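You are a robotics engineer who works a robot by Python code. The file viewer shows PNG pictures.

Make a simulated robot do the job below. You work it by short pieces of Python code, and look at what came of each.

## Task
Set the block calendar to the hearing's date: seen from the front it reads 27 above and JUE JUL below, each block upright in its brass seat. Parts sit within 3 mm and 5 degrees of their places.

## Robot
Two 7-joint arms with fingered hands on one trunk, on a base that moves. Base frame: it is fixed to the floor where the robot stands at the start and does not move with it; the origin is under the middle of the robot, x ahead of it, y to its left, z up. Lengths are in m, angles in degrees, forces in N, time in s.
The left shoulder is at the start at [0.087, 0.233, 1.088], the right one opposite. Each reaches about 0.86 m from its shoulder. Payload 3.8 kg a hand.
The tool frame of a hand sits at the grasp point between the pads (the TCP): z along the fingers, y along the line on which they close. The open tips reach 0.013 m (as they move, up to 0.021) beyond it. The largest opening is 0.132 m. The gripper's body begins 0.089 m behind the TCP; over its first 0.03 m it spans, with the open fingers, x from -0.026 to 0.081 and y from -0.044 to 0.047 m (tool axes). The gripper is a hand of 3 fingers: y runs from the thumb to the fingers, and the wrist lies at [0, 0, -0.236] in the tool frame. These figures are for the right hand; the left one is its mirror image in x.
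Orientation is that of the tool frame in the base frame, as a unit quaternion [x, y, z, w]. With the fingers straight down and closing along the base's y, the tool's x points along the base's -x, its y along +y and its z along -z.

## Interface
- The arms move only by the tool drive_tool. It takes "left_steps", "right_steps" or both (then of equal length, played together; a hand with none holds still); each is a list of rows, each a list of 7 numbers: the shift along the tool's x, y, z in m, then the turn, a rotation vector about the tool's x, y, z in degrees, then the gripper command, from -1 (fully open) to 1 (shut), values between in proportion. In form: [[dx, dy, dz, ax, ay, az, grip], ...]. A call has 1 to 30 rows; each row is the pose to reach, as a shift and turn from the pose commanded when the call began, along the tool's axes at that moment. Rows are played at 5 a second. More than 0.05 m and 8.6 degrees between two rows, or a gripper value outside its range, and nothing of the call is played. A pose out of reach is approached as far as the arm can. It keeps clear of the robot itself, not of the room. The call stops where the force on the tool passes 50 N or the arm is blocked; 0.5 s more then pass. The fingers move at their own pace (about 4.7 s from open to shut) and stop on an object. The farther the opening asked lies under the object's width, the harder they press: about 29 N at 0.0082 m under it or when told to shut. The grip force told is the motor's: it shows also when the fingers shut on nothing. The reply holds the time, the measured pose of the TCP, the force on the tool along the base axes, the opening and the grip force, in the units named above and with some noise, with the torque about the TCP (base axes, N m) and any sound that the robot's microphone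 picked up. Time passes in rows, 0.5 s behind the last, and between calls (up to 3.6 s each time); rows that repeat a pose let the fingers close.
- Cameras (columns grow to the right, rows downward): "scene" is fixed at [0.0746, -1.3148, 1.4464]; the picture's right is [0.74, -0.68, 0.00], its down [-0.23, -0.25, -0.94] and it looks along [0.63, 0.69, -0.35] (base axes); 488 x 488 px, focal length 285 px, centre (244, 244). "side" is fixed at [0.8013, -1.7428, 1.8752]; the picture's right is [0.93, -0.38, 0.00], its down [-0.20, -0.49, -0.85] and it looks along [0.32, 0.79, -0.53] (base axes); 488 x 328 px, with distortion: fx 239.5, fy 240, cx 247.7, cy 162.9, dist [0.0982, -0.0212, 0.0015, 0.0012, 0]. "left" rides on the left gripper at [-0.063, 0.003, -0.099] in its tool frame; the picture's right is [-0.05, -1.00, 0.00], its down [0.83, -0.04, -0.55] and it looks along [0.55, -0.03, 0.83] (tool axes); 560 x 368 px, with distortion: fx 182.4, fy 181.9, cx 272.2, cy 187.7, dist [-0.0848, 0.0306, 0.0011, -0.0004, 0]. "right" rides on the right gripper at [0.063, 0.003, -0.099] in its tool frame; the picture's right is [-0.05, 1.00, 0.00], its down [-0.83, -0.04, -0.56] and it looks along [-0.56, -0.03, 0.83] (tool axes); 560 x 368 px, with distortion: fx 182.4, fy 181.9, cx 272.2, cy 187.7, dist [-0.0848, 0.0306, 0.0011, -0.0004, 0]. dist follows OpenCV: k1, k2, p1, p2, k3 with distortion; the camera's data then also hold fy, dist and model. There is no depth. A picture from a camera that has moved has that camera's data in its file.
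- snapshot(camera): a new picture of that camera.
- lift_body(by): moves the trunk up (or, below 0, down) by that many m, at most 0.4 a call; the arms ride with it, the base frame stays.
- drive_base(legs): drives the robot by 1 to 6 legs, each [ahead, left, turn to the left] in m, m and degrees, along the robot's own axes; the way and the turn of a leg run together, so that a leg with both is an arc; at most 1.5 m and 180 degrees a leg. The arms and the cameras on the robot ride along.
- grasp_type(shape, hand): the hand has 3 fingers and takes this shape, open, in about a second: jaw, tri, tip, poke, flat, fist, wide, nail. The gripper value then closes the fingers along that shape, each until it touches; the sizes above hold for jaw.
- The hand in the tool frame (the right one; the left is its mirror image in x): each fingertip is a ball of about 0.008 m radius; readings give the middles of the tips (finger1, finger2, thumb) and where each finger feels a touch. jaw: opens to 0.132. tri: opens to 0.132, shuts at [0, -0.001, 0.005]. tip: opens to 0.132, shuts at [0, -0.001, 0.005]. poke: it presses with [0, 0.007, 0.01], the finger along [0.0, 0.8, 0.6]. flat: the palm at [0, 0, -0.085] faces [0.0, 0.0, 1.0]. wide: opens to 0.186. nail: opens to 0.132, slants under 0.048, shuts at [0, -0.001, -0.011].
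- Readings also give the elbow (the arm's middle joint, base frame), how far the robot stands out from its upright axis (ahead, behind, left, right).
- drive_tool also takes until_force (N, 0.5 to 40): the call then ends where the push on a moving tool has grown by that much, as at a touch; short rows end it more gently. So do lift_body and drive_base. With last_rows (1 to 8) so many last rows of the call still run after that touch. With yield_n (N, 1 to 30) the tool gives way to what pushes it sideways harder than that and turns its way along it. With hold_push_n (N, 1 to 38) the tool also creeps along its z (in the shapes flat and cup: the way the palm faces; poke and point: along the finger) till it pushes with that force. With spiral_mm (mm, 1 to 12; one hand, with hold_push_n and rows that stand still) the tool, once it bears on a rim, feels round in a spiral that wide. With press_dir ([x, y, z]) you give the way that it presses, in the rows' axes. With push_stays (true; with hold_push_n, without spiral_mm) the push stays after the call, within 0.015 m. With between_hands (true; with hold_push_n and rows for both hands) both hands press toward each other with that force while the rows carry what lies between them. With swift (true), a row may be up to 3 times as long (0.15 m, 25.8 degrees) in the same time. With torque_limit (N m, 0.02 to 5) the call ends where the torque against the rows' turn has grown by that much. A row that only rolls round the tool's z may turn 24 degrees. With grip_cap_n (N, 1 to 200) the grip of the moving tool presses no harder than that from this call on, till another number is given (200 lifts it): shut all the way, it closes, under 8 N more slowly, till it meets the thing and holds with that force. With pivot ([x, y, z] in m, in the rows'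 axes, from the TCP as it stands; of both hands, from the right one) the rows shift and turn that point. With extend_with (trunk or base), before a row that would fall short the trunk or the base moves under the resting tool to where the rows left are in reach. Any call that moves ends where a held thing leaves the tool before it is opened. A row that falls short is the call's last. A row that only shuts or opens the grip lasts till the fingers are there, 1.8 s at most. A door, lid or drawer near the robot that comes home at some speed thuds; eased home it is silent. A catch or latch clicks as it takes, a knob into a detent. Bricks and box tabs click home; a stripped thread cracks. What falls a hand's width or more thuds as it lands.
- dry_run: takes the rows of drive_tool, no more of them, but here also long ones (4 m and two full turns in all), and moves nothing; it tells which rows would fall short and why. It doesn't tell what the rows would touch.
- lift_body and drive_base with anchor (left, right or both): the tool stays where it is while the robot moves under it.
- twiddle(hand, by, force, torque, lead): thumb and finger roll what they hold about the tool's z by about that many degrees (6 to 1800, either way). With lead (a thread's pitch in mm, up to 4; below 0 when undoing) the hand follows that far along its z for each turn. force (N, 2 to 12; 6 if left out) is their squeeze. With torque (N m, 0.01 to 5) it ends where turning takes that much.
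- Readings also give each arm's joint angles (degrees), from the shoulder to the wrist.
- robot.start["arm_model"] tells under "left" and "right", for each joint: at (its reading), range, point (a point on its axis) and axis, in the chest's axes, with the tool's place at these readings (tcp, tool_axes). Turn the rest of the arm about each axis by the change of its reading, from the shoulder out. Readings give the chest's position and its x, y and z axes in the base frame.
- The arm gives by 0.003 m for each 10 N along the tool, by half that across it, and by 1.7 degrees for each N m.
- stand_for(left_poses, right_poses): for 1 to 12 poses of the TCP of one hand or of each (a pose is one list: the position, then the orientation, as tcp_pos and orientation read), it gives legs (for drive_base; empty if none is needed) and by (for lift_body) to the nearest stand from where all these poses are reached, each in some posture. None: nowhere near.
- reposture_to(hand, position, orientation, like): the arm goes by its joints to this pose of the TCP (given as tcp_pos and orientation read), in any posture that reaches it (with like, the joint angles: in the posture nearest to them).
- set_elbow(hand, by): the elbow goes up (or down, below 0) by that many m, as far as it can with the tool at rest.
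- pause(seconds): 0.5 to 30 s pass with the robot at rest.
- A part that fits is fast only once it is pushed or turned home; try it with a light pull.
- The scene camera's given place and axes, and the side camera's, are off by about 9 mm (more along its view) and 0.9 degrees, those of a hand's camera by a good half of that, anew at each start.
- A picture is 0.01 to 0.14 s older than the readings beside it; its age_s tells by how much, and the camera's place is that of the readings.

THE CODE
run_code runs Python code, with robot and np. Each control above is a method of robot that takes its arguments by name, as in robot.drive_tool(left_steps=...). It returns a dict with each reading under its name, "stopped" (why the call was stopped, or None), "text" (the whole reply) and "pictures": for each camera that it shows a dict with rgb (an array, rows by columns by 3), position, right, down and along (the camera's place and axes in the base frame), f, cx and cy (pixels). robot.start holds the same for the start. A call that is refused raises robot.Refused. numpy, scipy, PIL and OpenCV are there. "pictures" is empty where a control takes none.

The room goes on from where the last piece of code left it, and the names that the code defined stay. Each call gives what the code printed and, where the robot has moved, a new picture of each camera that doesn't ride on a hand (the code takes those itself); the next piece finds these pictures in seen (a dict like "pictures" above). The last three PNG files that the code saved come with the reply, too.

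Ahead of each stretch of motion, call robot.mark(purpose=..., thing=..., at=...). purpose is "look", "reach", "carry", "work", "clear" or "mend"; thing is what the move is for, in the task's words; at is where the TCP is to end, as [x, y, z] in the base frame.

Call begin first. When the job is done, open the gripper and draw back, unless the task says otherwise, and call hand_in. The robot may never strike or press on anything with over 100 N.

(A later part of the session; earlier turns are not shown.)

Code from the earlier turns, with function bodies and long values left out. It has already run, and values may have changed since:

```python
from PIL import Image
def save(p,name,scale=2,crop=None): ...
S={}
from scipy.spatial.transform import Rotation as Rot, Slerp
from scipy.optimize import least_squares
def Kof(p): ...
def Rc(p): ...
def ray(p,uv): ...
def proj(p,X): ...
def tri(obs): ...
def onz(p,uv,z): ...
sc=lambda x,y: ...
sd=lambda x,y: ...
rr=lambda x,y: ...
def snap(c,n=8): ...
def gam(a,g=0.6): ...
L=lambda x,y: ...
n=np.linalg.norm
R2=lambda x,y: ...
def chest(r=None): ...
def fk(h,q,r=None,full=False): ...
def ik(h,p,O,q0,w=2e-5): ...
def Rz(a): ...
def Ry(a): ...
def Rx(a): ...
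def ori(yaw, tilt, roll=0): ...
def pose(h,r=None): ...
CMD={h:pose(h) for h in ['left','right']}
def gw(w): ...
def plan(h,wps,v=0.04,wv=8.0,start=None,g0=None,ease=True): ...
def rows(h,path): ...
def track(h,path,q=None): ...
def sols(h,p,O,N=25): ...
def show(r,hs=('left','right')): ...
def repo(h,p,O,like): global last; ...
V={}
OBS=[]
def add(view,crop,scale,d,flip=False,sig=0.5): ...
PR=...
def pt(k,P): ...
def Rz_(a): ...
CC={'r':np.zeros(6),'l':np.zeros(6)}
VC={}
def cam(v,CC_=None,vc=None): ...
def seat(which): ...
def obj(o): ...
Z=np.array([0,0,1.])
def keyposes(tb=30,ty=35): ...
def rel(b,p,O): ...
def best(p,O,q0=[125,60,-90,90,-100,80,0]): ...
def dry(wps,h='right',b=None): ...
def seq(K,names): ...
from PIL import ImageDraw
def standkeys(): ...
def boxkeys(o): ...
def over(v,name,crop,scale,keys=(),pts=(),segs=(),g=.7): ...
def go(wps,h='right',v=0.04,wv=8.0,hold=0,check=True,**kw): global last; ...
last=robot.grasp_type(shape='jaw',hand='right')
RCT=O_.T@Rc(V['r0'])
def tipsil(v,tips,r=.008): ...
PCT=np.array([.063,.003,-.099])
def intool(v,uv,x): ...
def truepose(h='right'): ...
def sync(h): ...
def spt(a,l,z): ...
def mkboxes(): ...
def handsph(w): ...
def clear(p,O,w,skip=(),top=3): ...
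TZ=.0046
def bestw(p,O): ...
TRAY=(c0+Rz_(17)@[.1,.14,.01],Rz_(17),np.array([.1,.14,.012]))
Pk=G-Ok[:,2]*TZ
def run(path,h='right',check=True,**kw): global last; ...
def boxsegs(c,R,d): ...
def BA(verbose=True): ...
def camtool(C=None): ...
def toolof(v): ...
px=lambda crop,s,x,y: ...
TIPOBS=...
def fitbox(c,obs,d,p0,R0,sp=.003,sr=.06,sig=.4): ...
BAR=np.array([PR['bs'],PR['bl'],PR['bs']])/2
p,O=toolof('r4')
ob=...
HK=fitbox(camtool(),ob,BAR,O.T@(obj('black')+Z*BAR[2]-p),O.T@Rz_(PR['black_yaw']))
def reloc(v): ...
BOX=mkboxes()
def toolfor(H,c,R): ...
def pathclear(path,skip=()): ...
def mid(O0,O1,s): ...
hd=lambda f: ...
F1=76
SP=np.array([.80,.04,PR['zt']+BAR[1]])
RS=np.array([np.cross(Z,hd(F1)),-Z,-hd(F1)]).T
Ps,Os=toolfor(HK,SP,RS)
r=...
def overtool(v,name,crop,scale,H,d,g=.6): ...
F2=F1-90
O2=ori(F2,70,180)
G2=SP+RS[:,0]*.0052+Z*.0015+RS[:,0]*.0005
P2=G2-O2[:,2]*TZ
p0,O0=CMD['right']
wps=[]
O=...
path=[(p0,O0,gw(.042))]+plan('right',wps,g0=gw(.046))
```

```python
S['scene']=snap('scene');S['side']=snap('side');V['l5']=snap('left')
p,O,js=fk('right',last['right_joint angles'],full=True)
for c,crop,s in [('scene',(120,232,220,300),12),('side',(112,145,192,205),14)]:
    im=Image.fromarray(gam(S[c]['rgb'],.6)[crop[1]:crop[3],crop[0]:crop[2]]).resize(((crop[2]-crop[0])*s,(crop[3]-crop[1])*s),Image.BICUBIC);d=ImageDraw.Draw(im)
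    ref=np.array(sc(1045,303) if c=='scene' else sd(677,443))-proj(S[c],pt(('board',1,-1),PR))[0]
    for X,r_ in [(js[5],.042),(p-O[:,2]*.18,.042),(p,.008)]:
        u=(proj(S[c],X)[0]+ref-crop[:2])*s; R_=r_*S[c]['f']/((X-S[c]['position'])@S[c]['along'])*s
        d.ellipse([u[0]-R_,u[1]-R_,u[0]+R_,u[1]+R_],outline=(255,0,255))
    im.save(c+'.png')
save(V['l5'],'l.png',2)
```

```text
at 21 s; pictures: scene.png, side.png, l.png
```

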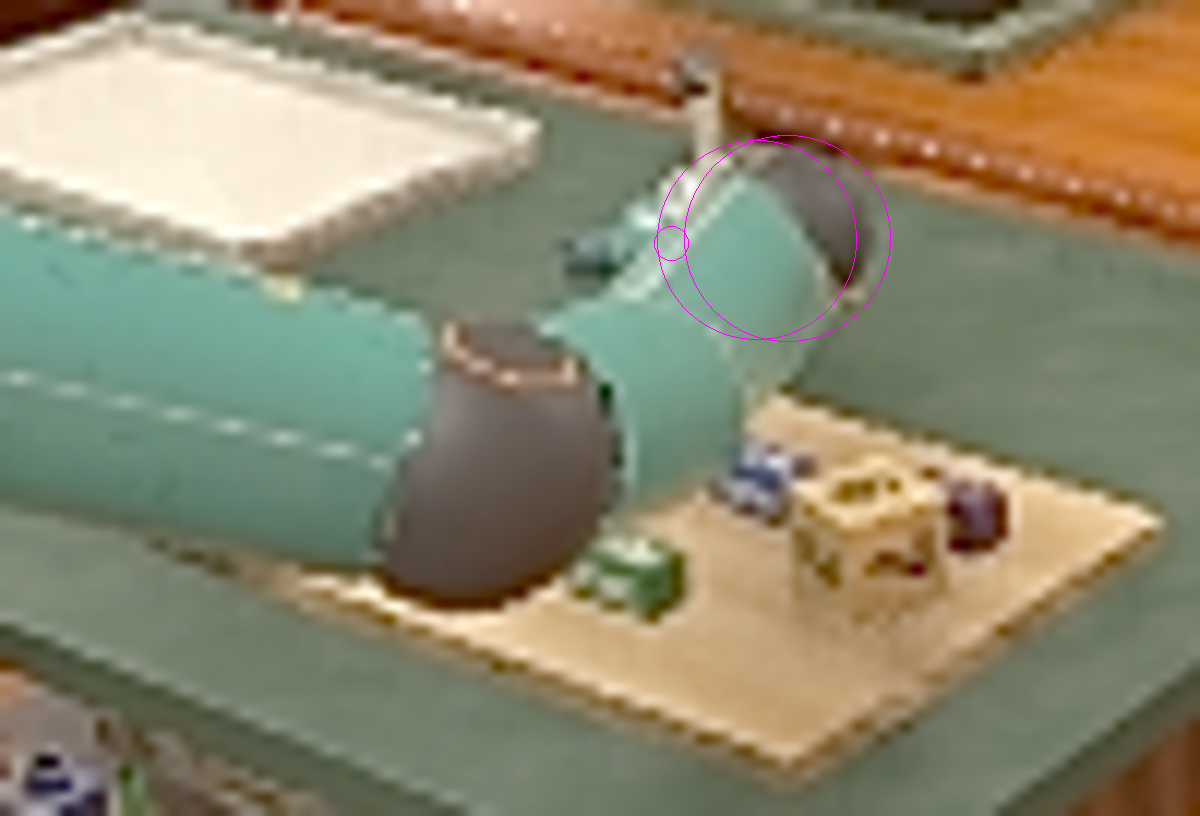

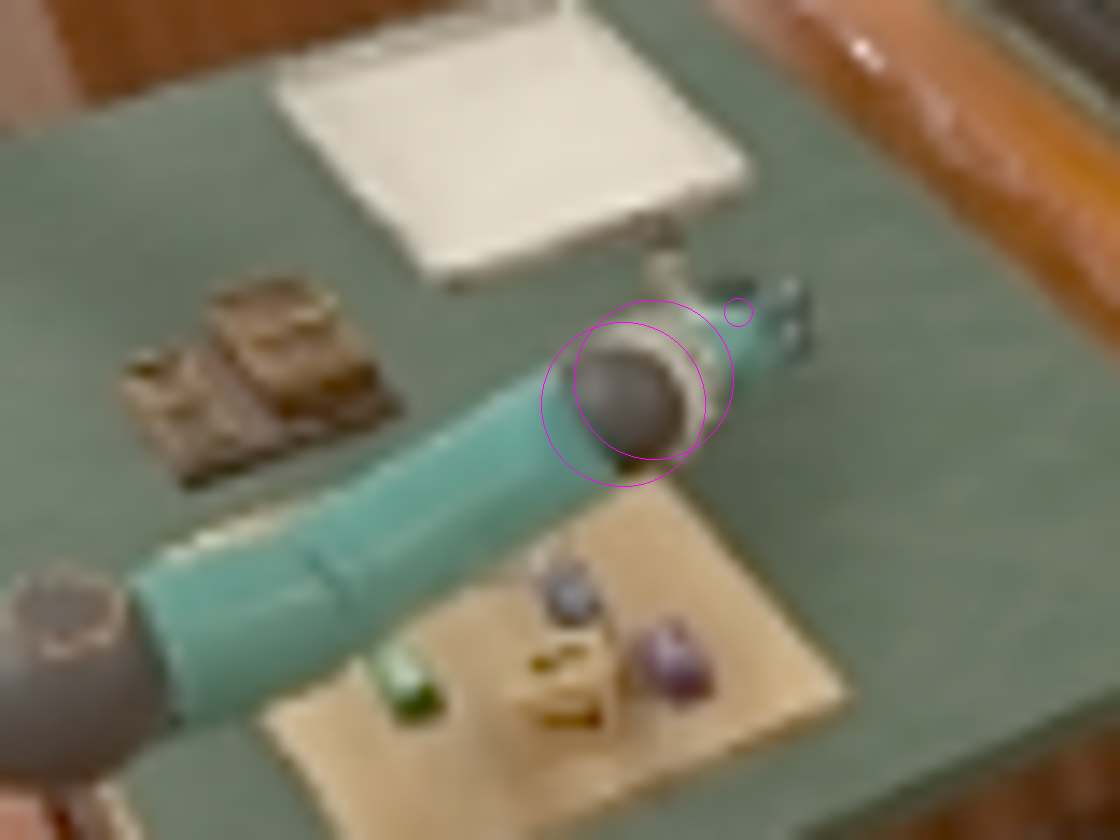

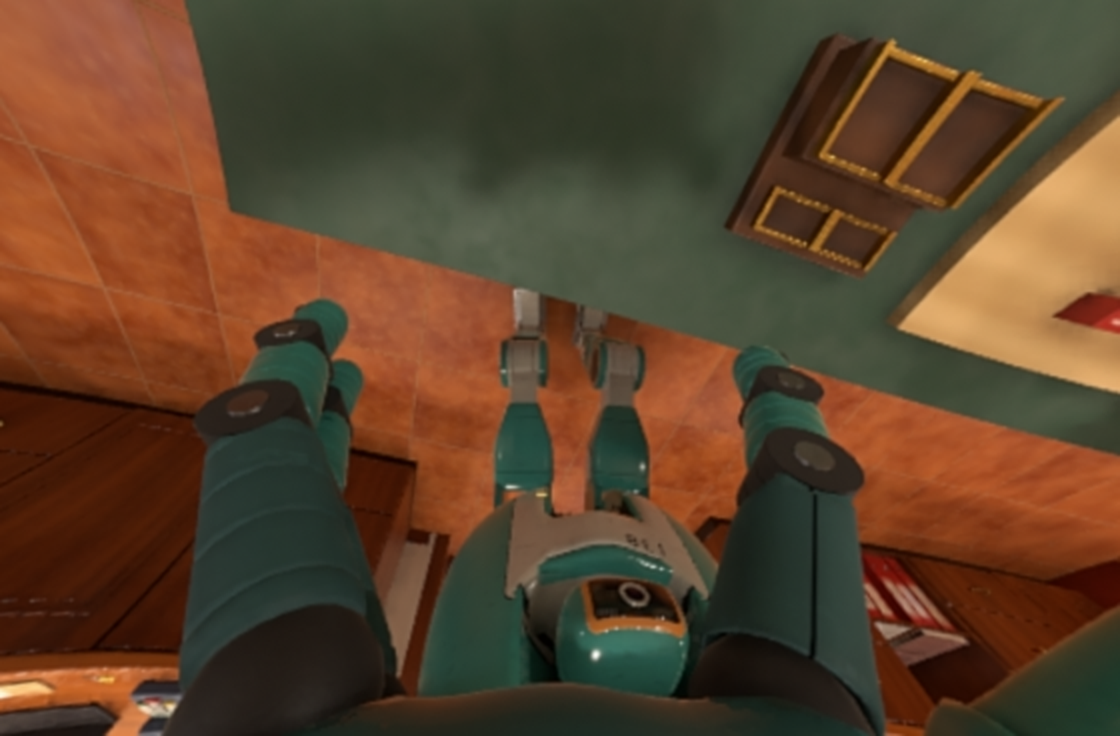

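```python
O2=ori(F2,69,180);G2=SP+RS[:,0]*.0043+Z*.002;P2=G2-O2[:,2]*TZ
p0,O0=CMD['right'];wps=[]
for s in np.linspace(0,1,5)[1:]:
    O=mid(O0,O2,s); loc=(O0.T@(p0-SP))*(1-s)+(O2.T@(P2-SP))*s
    O=Rot.from_rotvec(-O[:,1]*np.radians(10*np.sin(np.pi*s)**.7 if s<1 else 0)).as_matrix()@O
    wps.append((SP+O@loc+Z*.004*np.sin(np.pi*s),O,gw(.05 if s<.9 else .04)))
path=[(p0,O0,gw(.042))]+plan('right',wps,g0=gw(.044))
print(len(path),pathclear(path,['table']))
robot.mark(purpose='reach',thing='JUE block',at=P2.tolist())
r=run(path)
V['r6']=snap('right');over('r6','r.png',(0,0,560,368),2.5,boxkeys('white')+boxkeys('blue')+[('board',1,1)])
over('r6','a.png',(205,115,345,220),8)
```

```text
14 [((9.4, 'udiv'), 13), ((9.5, 'black'), 0), ((9.8, 'black'), 7), ((10.0, 'black'), 8)]
NOT MOVED 0 right hand would fall short: row 9 (row 9: joint 5 at its end (1 is at the shoulder); short by 0.003 m and 4.0 degrees; another posture of the arm reaches the last pose; with extend_with the robot looks for a place from which the rows are in reach)
right fingertips at the last pose, as now bent (base frame): [[0.796, 0.022, 0.834], [0.789, 0.026, 0.812], [0.8, 0.057, 0.823]]
at 21 s; pictures: scene, side, r.png, a.png
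```

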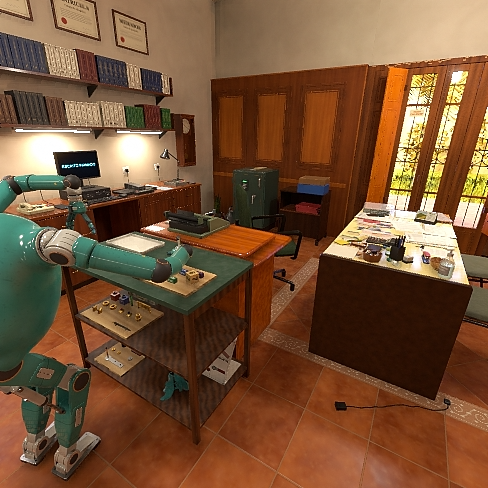

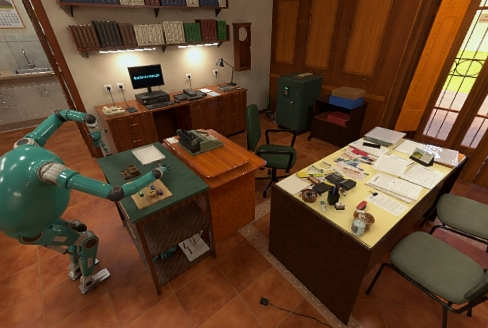

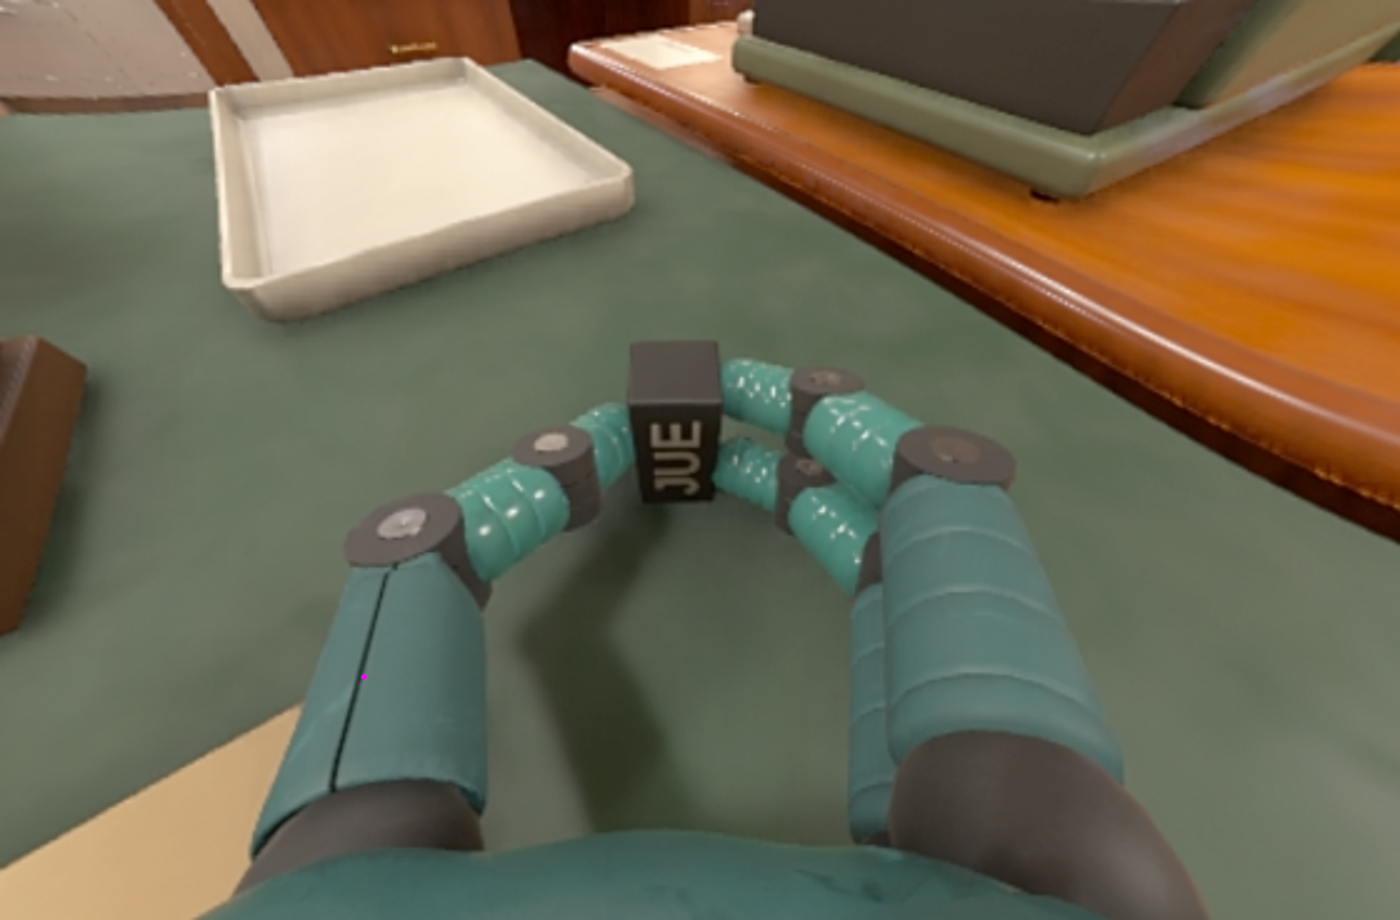

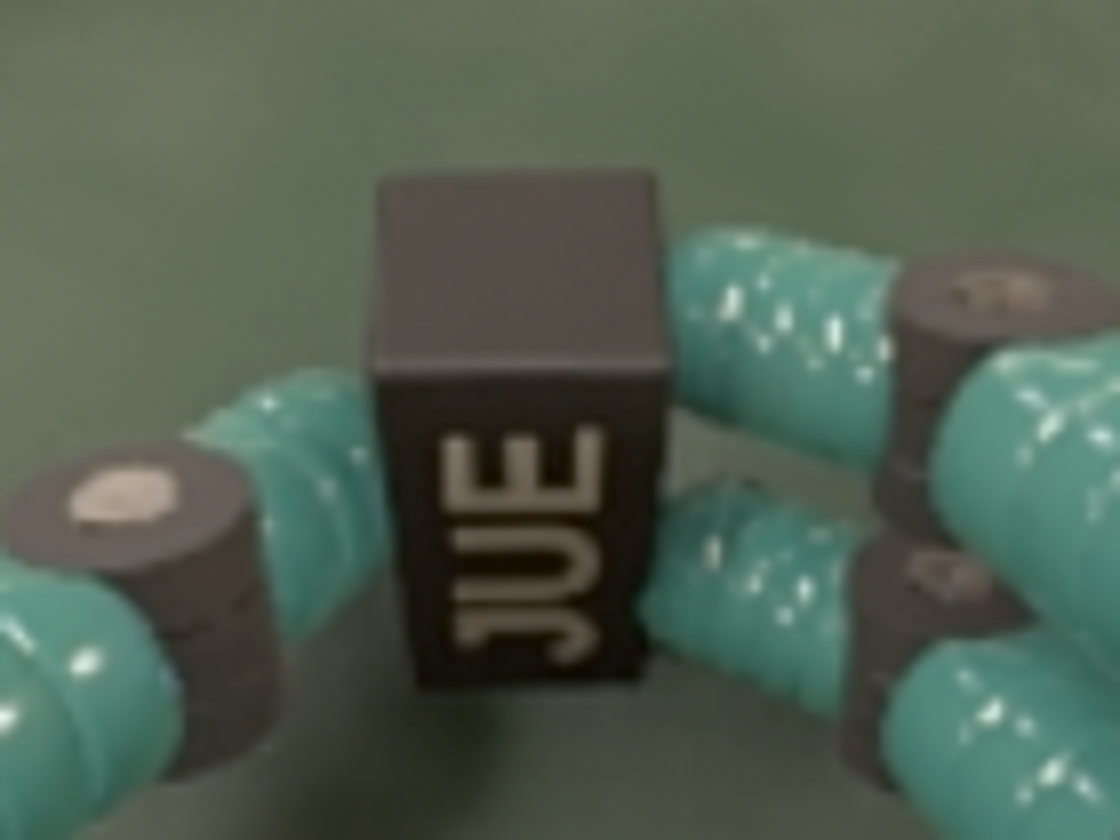

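```python
print(last['right_elbow'])
def swing(SP,P2,O2,bump=10,wv=6,w=.05,wend=.04):
    p0,O0=CMD['right'];wps=[]
    for s in np.linspace(0,1,7)[1:]:
        O=mid(O0,O2,s); loc=(O0.T@(p0-SP))*(1-s)+(O2.T@(P2-SP))*s
        O=Rot.from_rotvec(-O[:,1]*np.radians(bump*np.sin(np.pi*s)**.7 if s<1 else 0)).as_matrix()@O
        wps.append((SP+O@loc+Z*.004*np.sin(np.pi*s),O,gw(w if s<.9 else wend)))
    return [(p0,O0,gw(.042))]+plan('right',wps,g0=gw(.044),wv=wv)
for bump in (6,10,14):
    for wv in (8,6.5,5):
        path=swing(SP,P2,O2,bump,wv);print(bump,wv,len(path),pathclear(path,['table'])[:2],dry(path)[:130])
```

```text
[0.5072, -0.369, 0.95]
6 8 14 [((9.4, 'udiv'), 13), ((9.5, 'black'), 0)] every row is in reach
6 6.5 16 [((9.4, 'udiv'), 15), ((9.5, 'black'), 0)] every row is in reach
6 5 21 [((9.4, 'udiv'), 20), ((9.5, 'black'), 0)] every row is in reach
10 8 14 [((9.4, 'udiv'), 13), ((9.5, 'black'), 0)] every row is in reach
10 6.5 17 [((9.4, 'udiv'), 16), ((9.5, 'black'), 0)] every row is in reach
10 5 21 [((9.4, 'udiv'), 20), ((9.5, 'black'), 0)] every row is in reach
14 8 15 [((9.4, 'udiv'), 14), ((9.5, 'black'), 0)] every row is in reach
14 6.5 17 [((9.4, 'udiv'), 16), ((9.5, 'black'), 0)] every row is in reach
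14 5 22 [((9.4, 'udiv'), 21), ((9.5, 'black'), 0)] every row is in reach
at 21 s; pictures: scene, side
```

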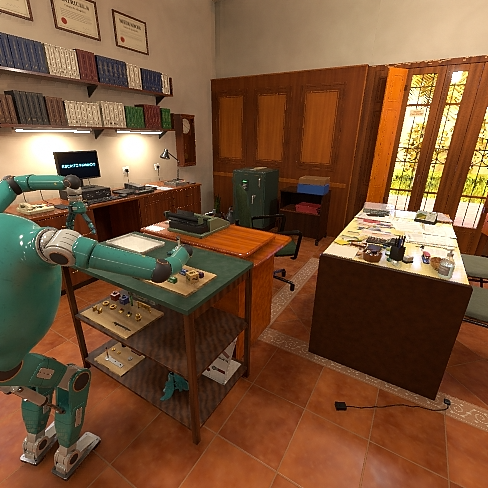

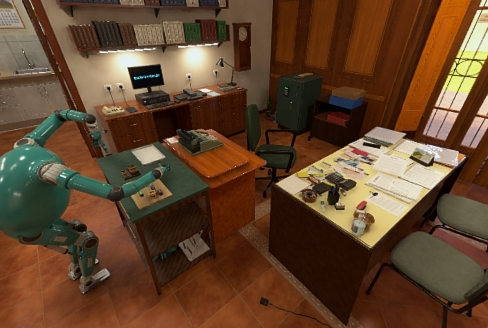

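```python
path=swing(SP,P2,O2,10,6.5,w=.054)
robot.mark(purpose='reach',thing='JUE block',at=P2.tolist())
r=run(path);print(last['right_elbow'])
V['r6']=snap('right');over('r6','r.png',(0,0,560,368),2.5,boxkeys('blue')+[('board',1,1)])
p,O=CMD['right'];H6=(O.T@(SP-p),O.T@RS)
overtool('r6','a.png',(205,115,345,220),8,H6,BAR)
```

```text
NOT MOVED 0 right hand would fall short: row 11, 12, 13 (row 11: joint 5 at its end (1 is at the shoulder); short by 0.001 m and 8.0 degrees; another posture of the arm reaches the last pose; with extend_with the robot looks for a place from which the rows are in reach)
right fingertips at the last pose, as now bent (base frame): [[0.796, 0.022, 0.834], [0.789, 0.026, 0.812], [0.8, 0.057, 0.823]]
[0.5072, -0.369, 0.95]
at 21 s; pictures: scene, side, r.png, a.png
```

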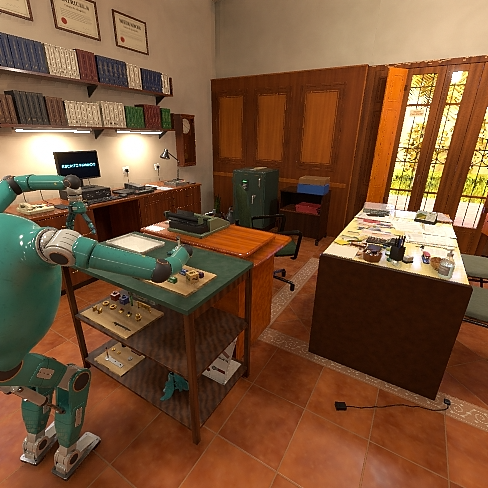

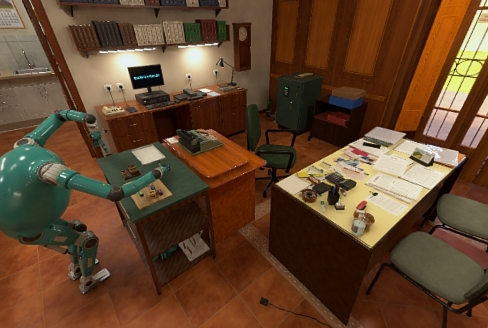

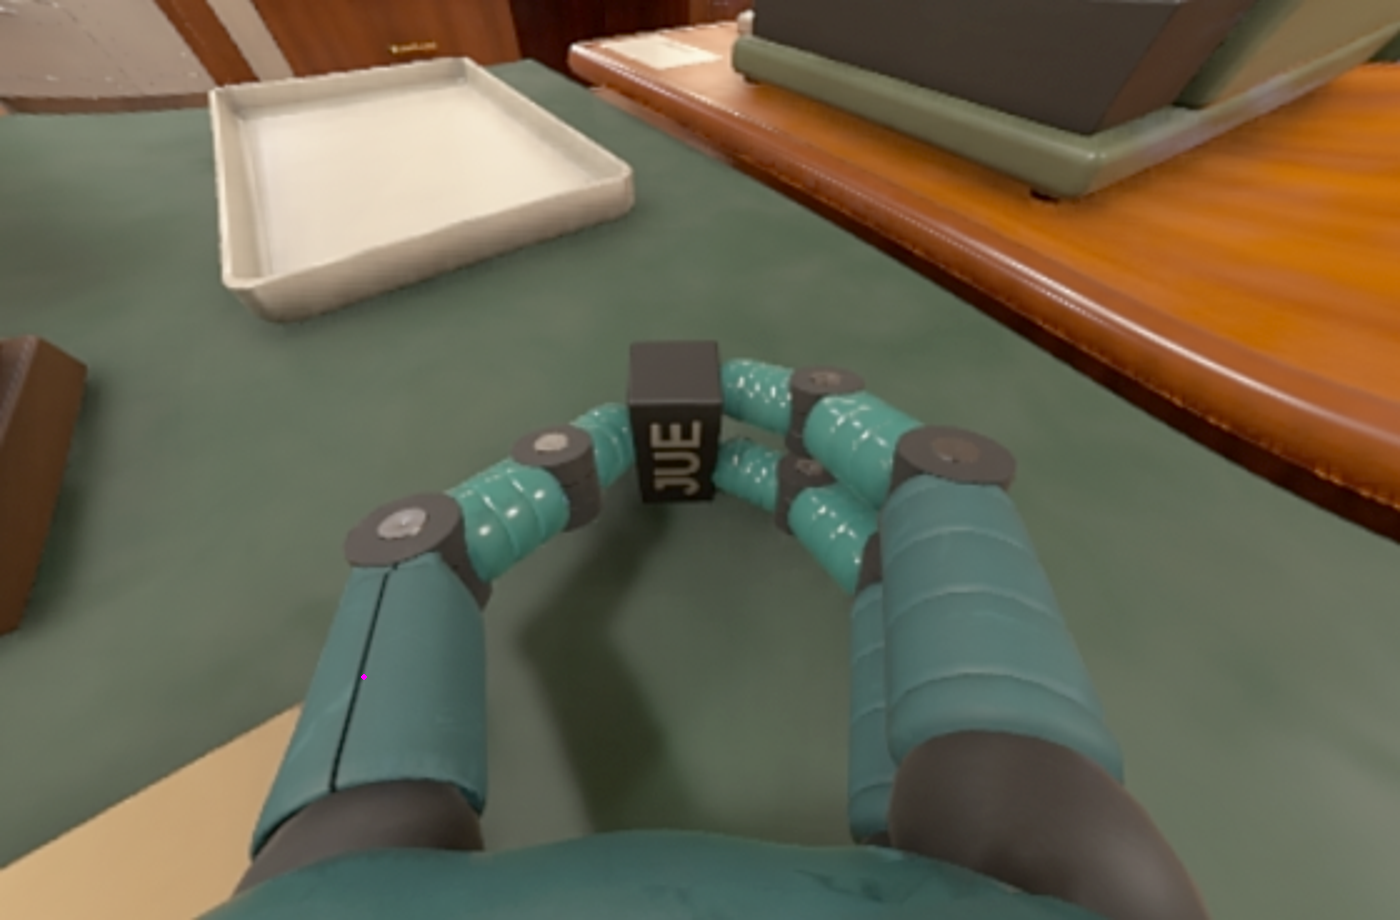

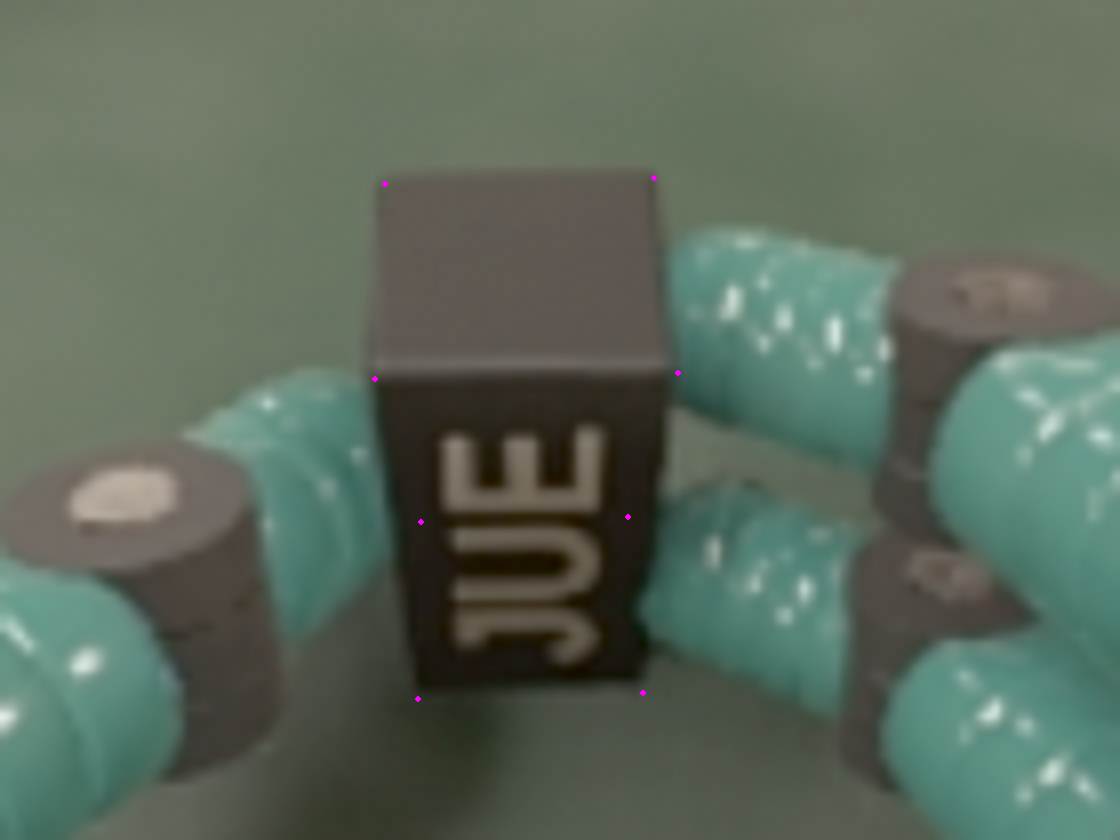

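```python
for bump in (6,10,14,18):
    for wv in (8,6.5,5,4):
        path=swing(SP,P2,O2,bump,wv,w=.054);print(bump,wv,len(path),[dry(path)[:5] for i in range(3)],dry(swing(SP,P2,O2,bump,wv,w=.05))[:5])
```

```text
6 8 14 ['every', 'every', 'every'] every
6 6.5 16 ['every', 'every', 'every'] every
6 5 21 ['every', 'every', 'every'] every
6 4 25 ['every', 'every', 'every'] every
10 8 14 ['every', 'every', 'every'] every
10 6.5 17 ['right', 'right', 'right'] every
10 5 21 ['every', 'every', 'every'] every
10 4 26 ['every', 'every', 'every'] every
14 8 15 ['every', 'every', 'every'] every
14 6.5 17 ['every', 'every', 'every'] every
14 5 22 ['every', 'every', 'every'] every
14 4 26 ['every', 'every', 'every'] every
18 8 15 ['every', 'every', 'every'] every
18 6.5 18 ['every', 'every', 'every'] every
18 5 22 ['every', 'every', 'every'] every
18 4 27 ['every', 'every', 'every'] every
at 21 s; pictures: scene, side
```

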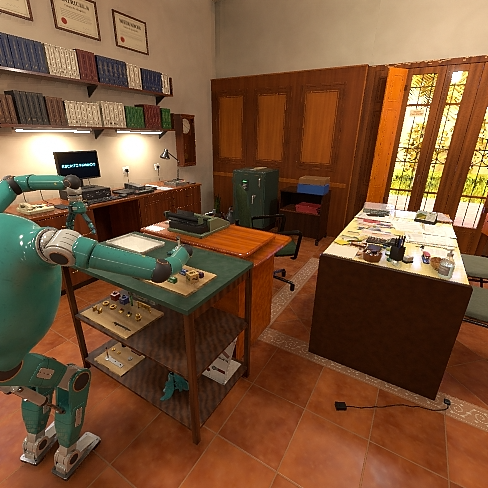

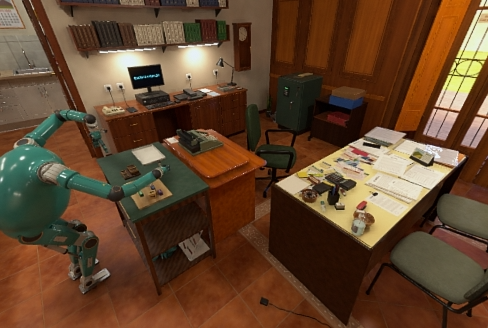

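```python
path=swing(SP,P2,O2,15,6.5,w=.054);print(pathclear(path))
robot.mark(purpose='reach',thing='JUE block',at=P2.tolist())
r=run(path);print(last['right_elbow'])
V['r6']=snap('right');over('r6','r.png',(0,0,560,368),2.5,boxkeys('blue')+[('board',1,1)])
p,O=CMD['right'];H6=(O.T@(SP-p),O.T@RS)
overtool('r6','a.png',(205,115,345,220),8,H6,BAR)
```

```text
[((4.2, 'table'), 16), ((4.9, 'table'), 15), ((6.4, 'table'), 14), ((6.5, 'table'), 0)]
t 26.5 stopped: None | true [0.793  0.04   0.8246] dp [ 1.3 -2.1 -0.8] drot [ 0.04 -0.03 -0.27] F [0.3, -0.7, -0.1] w 0.0383 gf 0.1 q [94.7, 50.1, -85.0, 90.2, -164.2, 98.4, 25.5]
tips [[0.0116, 0.0263, 0.005], [-0.0118, 0.0264, 0.0047], [0.0003, -0.0259, 0.0033]] ["right joints allow a turn about the tool's z of: [140.0, -230.0]"]
[0.5667, -0.1856, 1.0196]
at 27 s; pictures: scene, side, r.png, a.png
```

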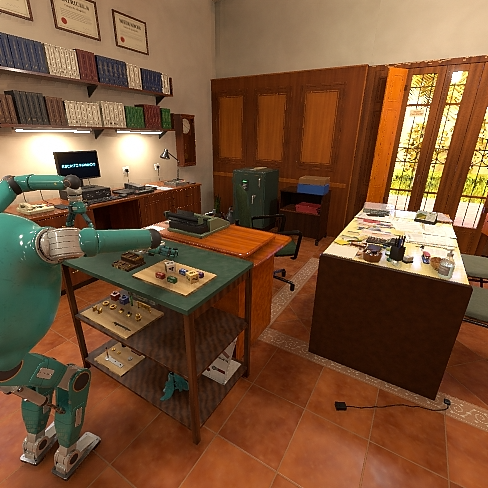

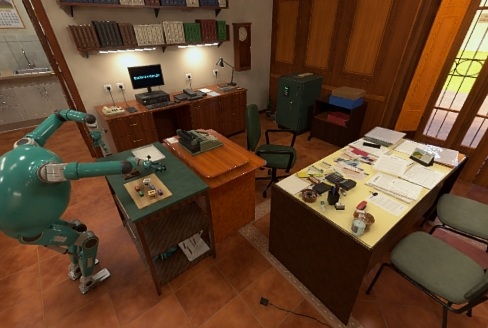

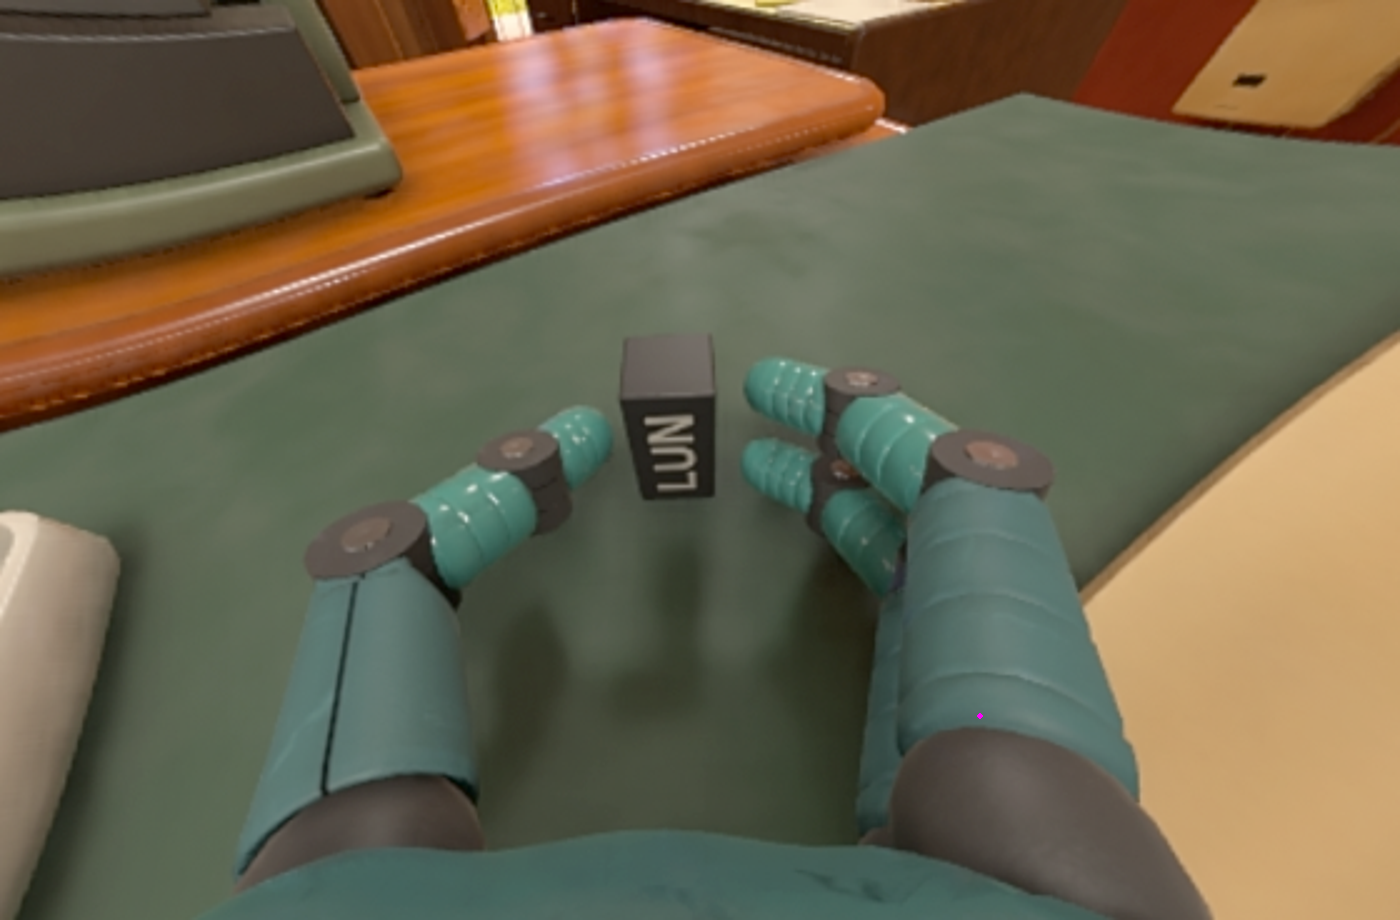

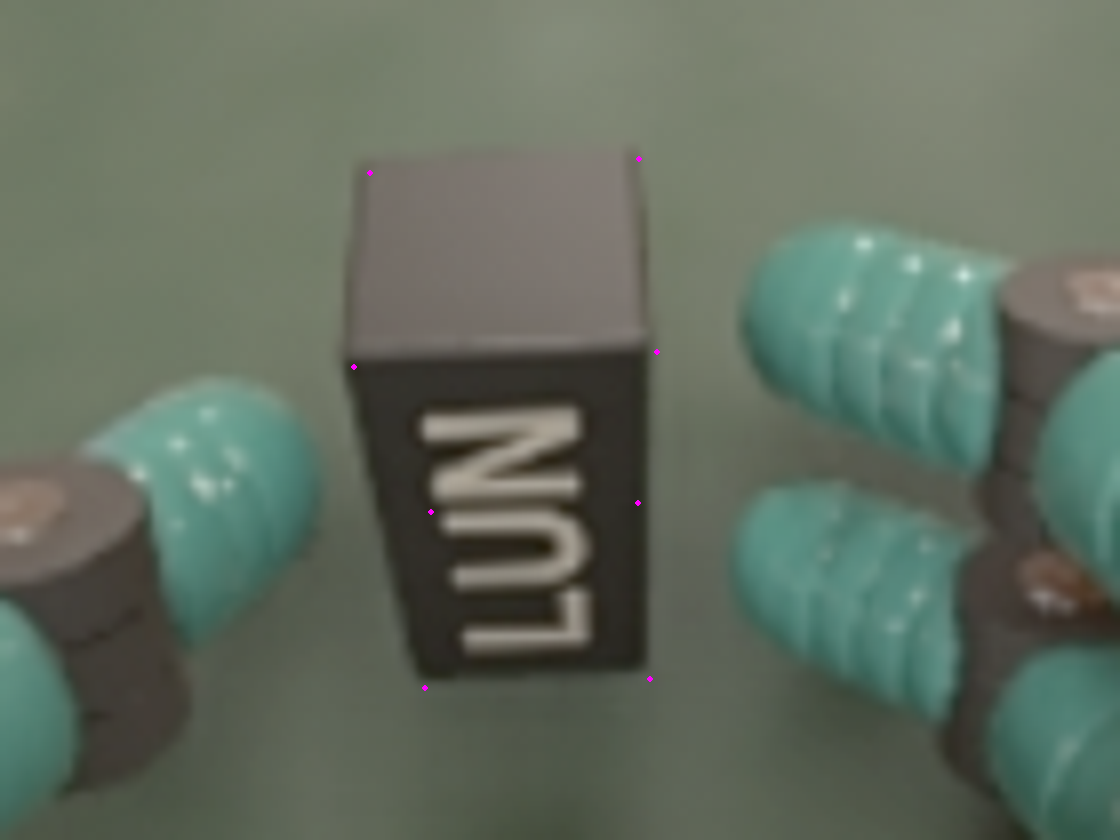

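```python
cr=(205,115)
ob={k:px(cr,8,*u) for k,u in {(-1,-1,-1):(360,164),(-1,-1,1):(634,148),(1,-1,-1):(344,359),(1,-1,1):(651,343),(1,1,-1):(421,680),(1,1,1):(648,667)}.items()}
H6f=fitbox(camtool(),ob,BAR,*H6,sp=.0015,sr=.008)
def ballsin(H,w=.021): return [((np.array(b)-H[0])@H[1]*1000).round(1) for b in ([.0122,w/2+.008,.0047],[-.0122,w/2+.008,.0047],[0,-w/2-.008,.004])]
print(ballsin(H6f),ballsin(HK))
p,O=CMD['right'];c=p+O@H6f[0];Rb=O@H6f[1]
d=c-SP;d[2]=0
P2b=P2+d-RS[:,0]*.0002
print(d*1000)
r=run([(P2b,O2,gw(.028)),(P2b,O2,gw(.014)),(P2b,O2,gw(.014))],grip_cap_n=10)
V['r7']=snap('right');H7=(O2.T@(c-P2b),H6f[1]);overtool('r7','a.png',(205,115,345,220),8,H7,BAR)
```

```text
fit rms 0.18520851077513667 dp [ 0.8936 -0.4184  0.0228] dr [ 0.0284  0.4122 -0.2756]
[array([  0.1, -12.4,  19. ]), array([ 9. , 10.3, 18.9]), array([  5.2,  -1.5, -18.1])] [array([-17.6, -14.4,  -0.8]), array([-18.6,   8.4,   8. ]), array([18.9, -1.4,  3.8])]
[0.4326 0.3234 0.    ]
t 28.5 stopped: None | true [0.7937 0.0408 0.8241] dp [ 1.5 -1.6 -1.3] drot [-0.05  0.07 -0.15] F [0.6, -0.2, 0.1] w 0.0199 gf 9.9 q [96.4, 50.2, -87.2, 90.1, -162.6, 97.9, 26.6]
tips [[0.0122, 0.0168, 0.0041], [-0.0121, 0.0171, 0.0048], [0.0, -0.018, 0.0043]] ['left_mean force: [0.38, 0.26, 0.18]', 'right_mean force: [-0.14, 0.13, -0.41]', 'right_touch: [[0.0123, 0.0114, 0.0051], [-0.0116, 0.0107, 0.0052], [0.0005, -0.0111, 0.0034]]', "right joints allow a turn about the tool's z of: [140.0, -230.0]"]
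at 29 s; pictures: scene, side, a.png
```

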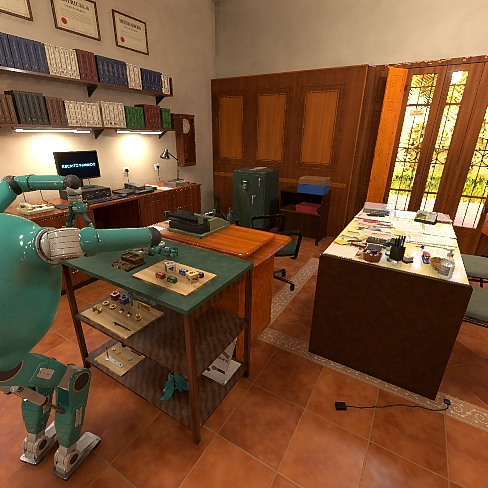

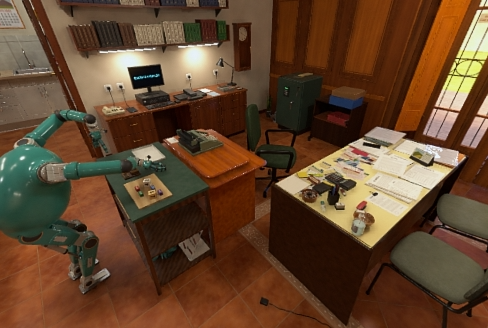

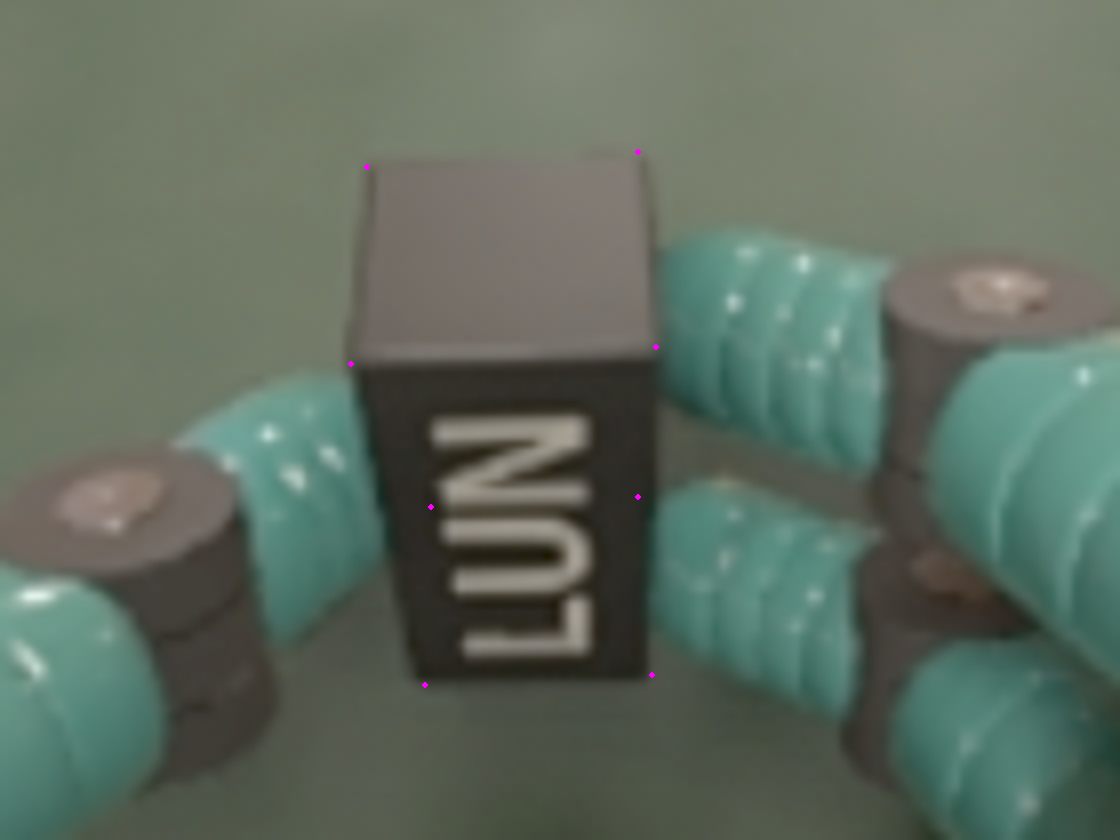

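```python
ob={k:px(cr,8,*u) for k,u in {(-1,-1,-1):(372,162),(-1,-1,1):(642,158),(1,-1,-1):(350,361),(1,-1,1):(659,355),(1,1,-1):(419,682),(1,1,1):(648,679)}.items()}
H7=fitbox(camtool(),ob,BAR,*H7,sp=.0015,sr=.03);print(ballsin(H7))
A=Rz_(PR['syaw'])[:,0];Lf=Rz_(PR['syaw'])[:,1]
for k in list(BOX):
    if 'fw' in k: c,R,d=BOX[k]; z=PR['zb'] if k[0]=='l' else PR['zu']; BOX[k]=(np.r_[c[:2],z+.0026],R,np.r_[d[:2],.0026])
RK=np.array([Z,Lf,-A]).T
def barpose(which,Rb,tilt,h):
    T=Rot.from_rotvec(-Lf*np.radians(tilt)).as_matrix()
    return seat(which)+Z*(h+BAR[0]*np.sin(np.radians(tilt)))+T@(Z*BAR[0]),T@Rb
for tilt in (0,4,7):
    for h in (0,.001,.002,.003):
        p,O=toolfor(H7,*barpose('ll',RK,tilt,h));print(tilt,h,clear(p,O,.02,['black']))
Ph,Oh=toolfor(H7,*barpose('ll',RK,5,.016))
p0,O0=CMD['right']
path=plan('right',[(p0+Z*.04,mid(O0,Oh,.12),None),(np.array([.60,.075,.895]),mid(O0,Oh,.7),None),(Ph+Z*.04,Oh,None),(Ph,Oh,None)])
print(len(path),pathclear(path,['black']))
robot.mark(purpose='carry',thing='JUE block',at=(Ph-Z*.015).tolist())
r=run(path)
V['r8']=snap('right');V['l8']=snap('left')
over('r8','r.png',(0,0,560,368),2.5,standkeys()+[('board',-1,1)])
overtool('r8','a.png',(205,115,345,220),8,H7,BAR)
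over('l8','b.png',(355,10,505,170),7,standkeys())
```

```text
fit rms 0.20203289088779217 dp [ 0.1066 -0.0431 -0.3386] dr [-0.8355  0.3095  1.1375]
[array([ -1.1, -12.5,  18.4]), array([ 7.9, 10.2, 18.8]), array([  4.7,  -1.1, -18.4])]
0 0 [(-4.6, 'ufw-1'), (-2.9, 'step'), (-2.8, 'lfw-1')]
0 0.001 [(-3.9, 'ufw-1'), (-2.3, 'step'), (-1.9, 'lfw-1')]
0 0.002 [(-3.3, 'ufw-1'), (-1.7, 'step'), (-1.1, 'lfw-1')]
0 0.003 [(-2.8, 'ufw-1'), (-1.1, 'step'), (-0.1, 'lfw-1')]
4 0 [(-2.8, 'lfw-1'), (-1.1, 'ufw-1'), (0.1, 'step')]
4 0.001 [(-2.0, 'lfw-1'), (-0.6, 'ufw-1'), (0.7, 'step')]
4 0.002 [(-1.2, 'lfw-1'), (-0.1, 'ufw-1'), (1.1, 'step')]
4 0.003 [(-0.4, 'lfw-1'), (0.5, 'ufw-1'), (1.7, 'step')]
7 0 [(-2.7, 'lfw-1'), (0.4, 'plate'), (1.2, 'ufw-1')]
7 0.001 [(-2.1, 'lfw-1'), (1.4, 'plate'), (1.8, 'ufw-1')]
7 0.002 [(-1.3, 'lfw-1'), (2.3, 'ufw-1'), (2.4, 'plate')]
7 0.003 [(-0.5, 'lfw-1'), (2.7, 'ufw-1'), (3.2, 'ldiv')]
15 [((8.0, 'ufw-1'), 14), ((16.4, 'table'), 0), ((19.9, 'ufw-1'), 13), ((25.7, 'usw-1'), 7)]
t 32.0 stopped: None | true [0.5084 0.0935 0.8491] dp [ 0.8  0.6 -1.3] drot [-0.16 -0.15 -0.26] F [-0.7, 0.7, -0.6] w 0.0188 gf 9.8 q [79.1, 63.9, -44.3, 124.9, -101.6, 80.5, 86.2]
tips [[0.0122, 0.0168, 0.0041], [-0.0121, 0.0171, 0.0048], [0.0003, -0.0168, 0.0042]] ['right_touch: [[0.0118, 0.0118, 0.0055], [-0.0111, 0.0104, 0.0044], [-0.0003, -0.0104, 0.0043]]', "right joints allow a turn about the tool's z of: [100.0, -260.0]"]
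at 32 s; pictures: scene, side, r.png, a.png, b.png
```

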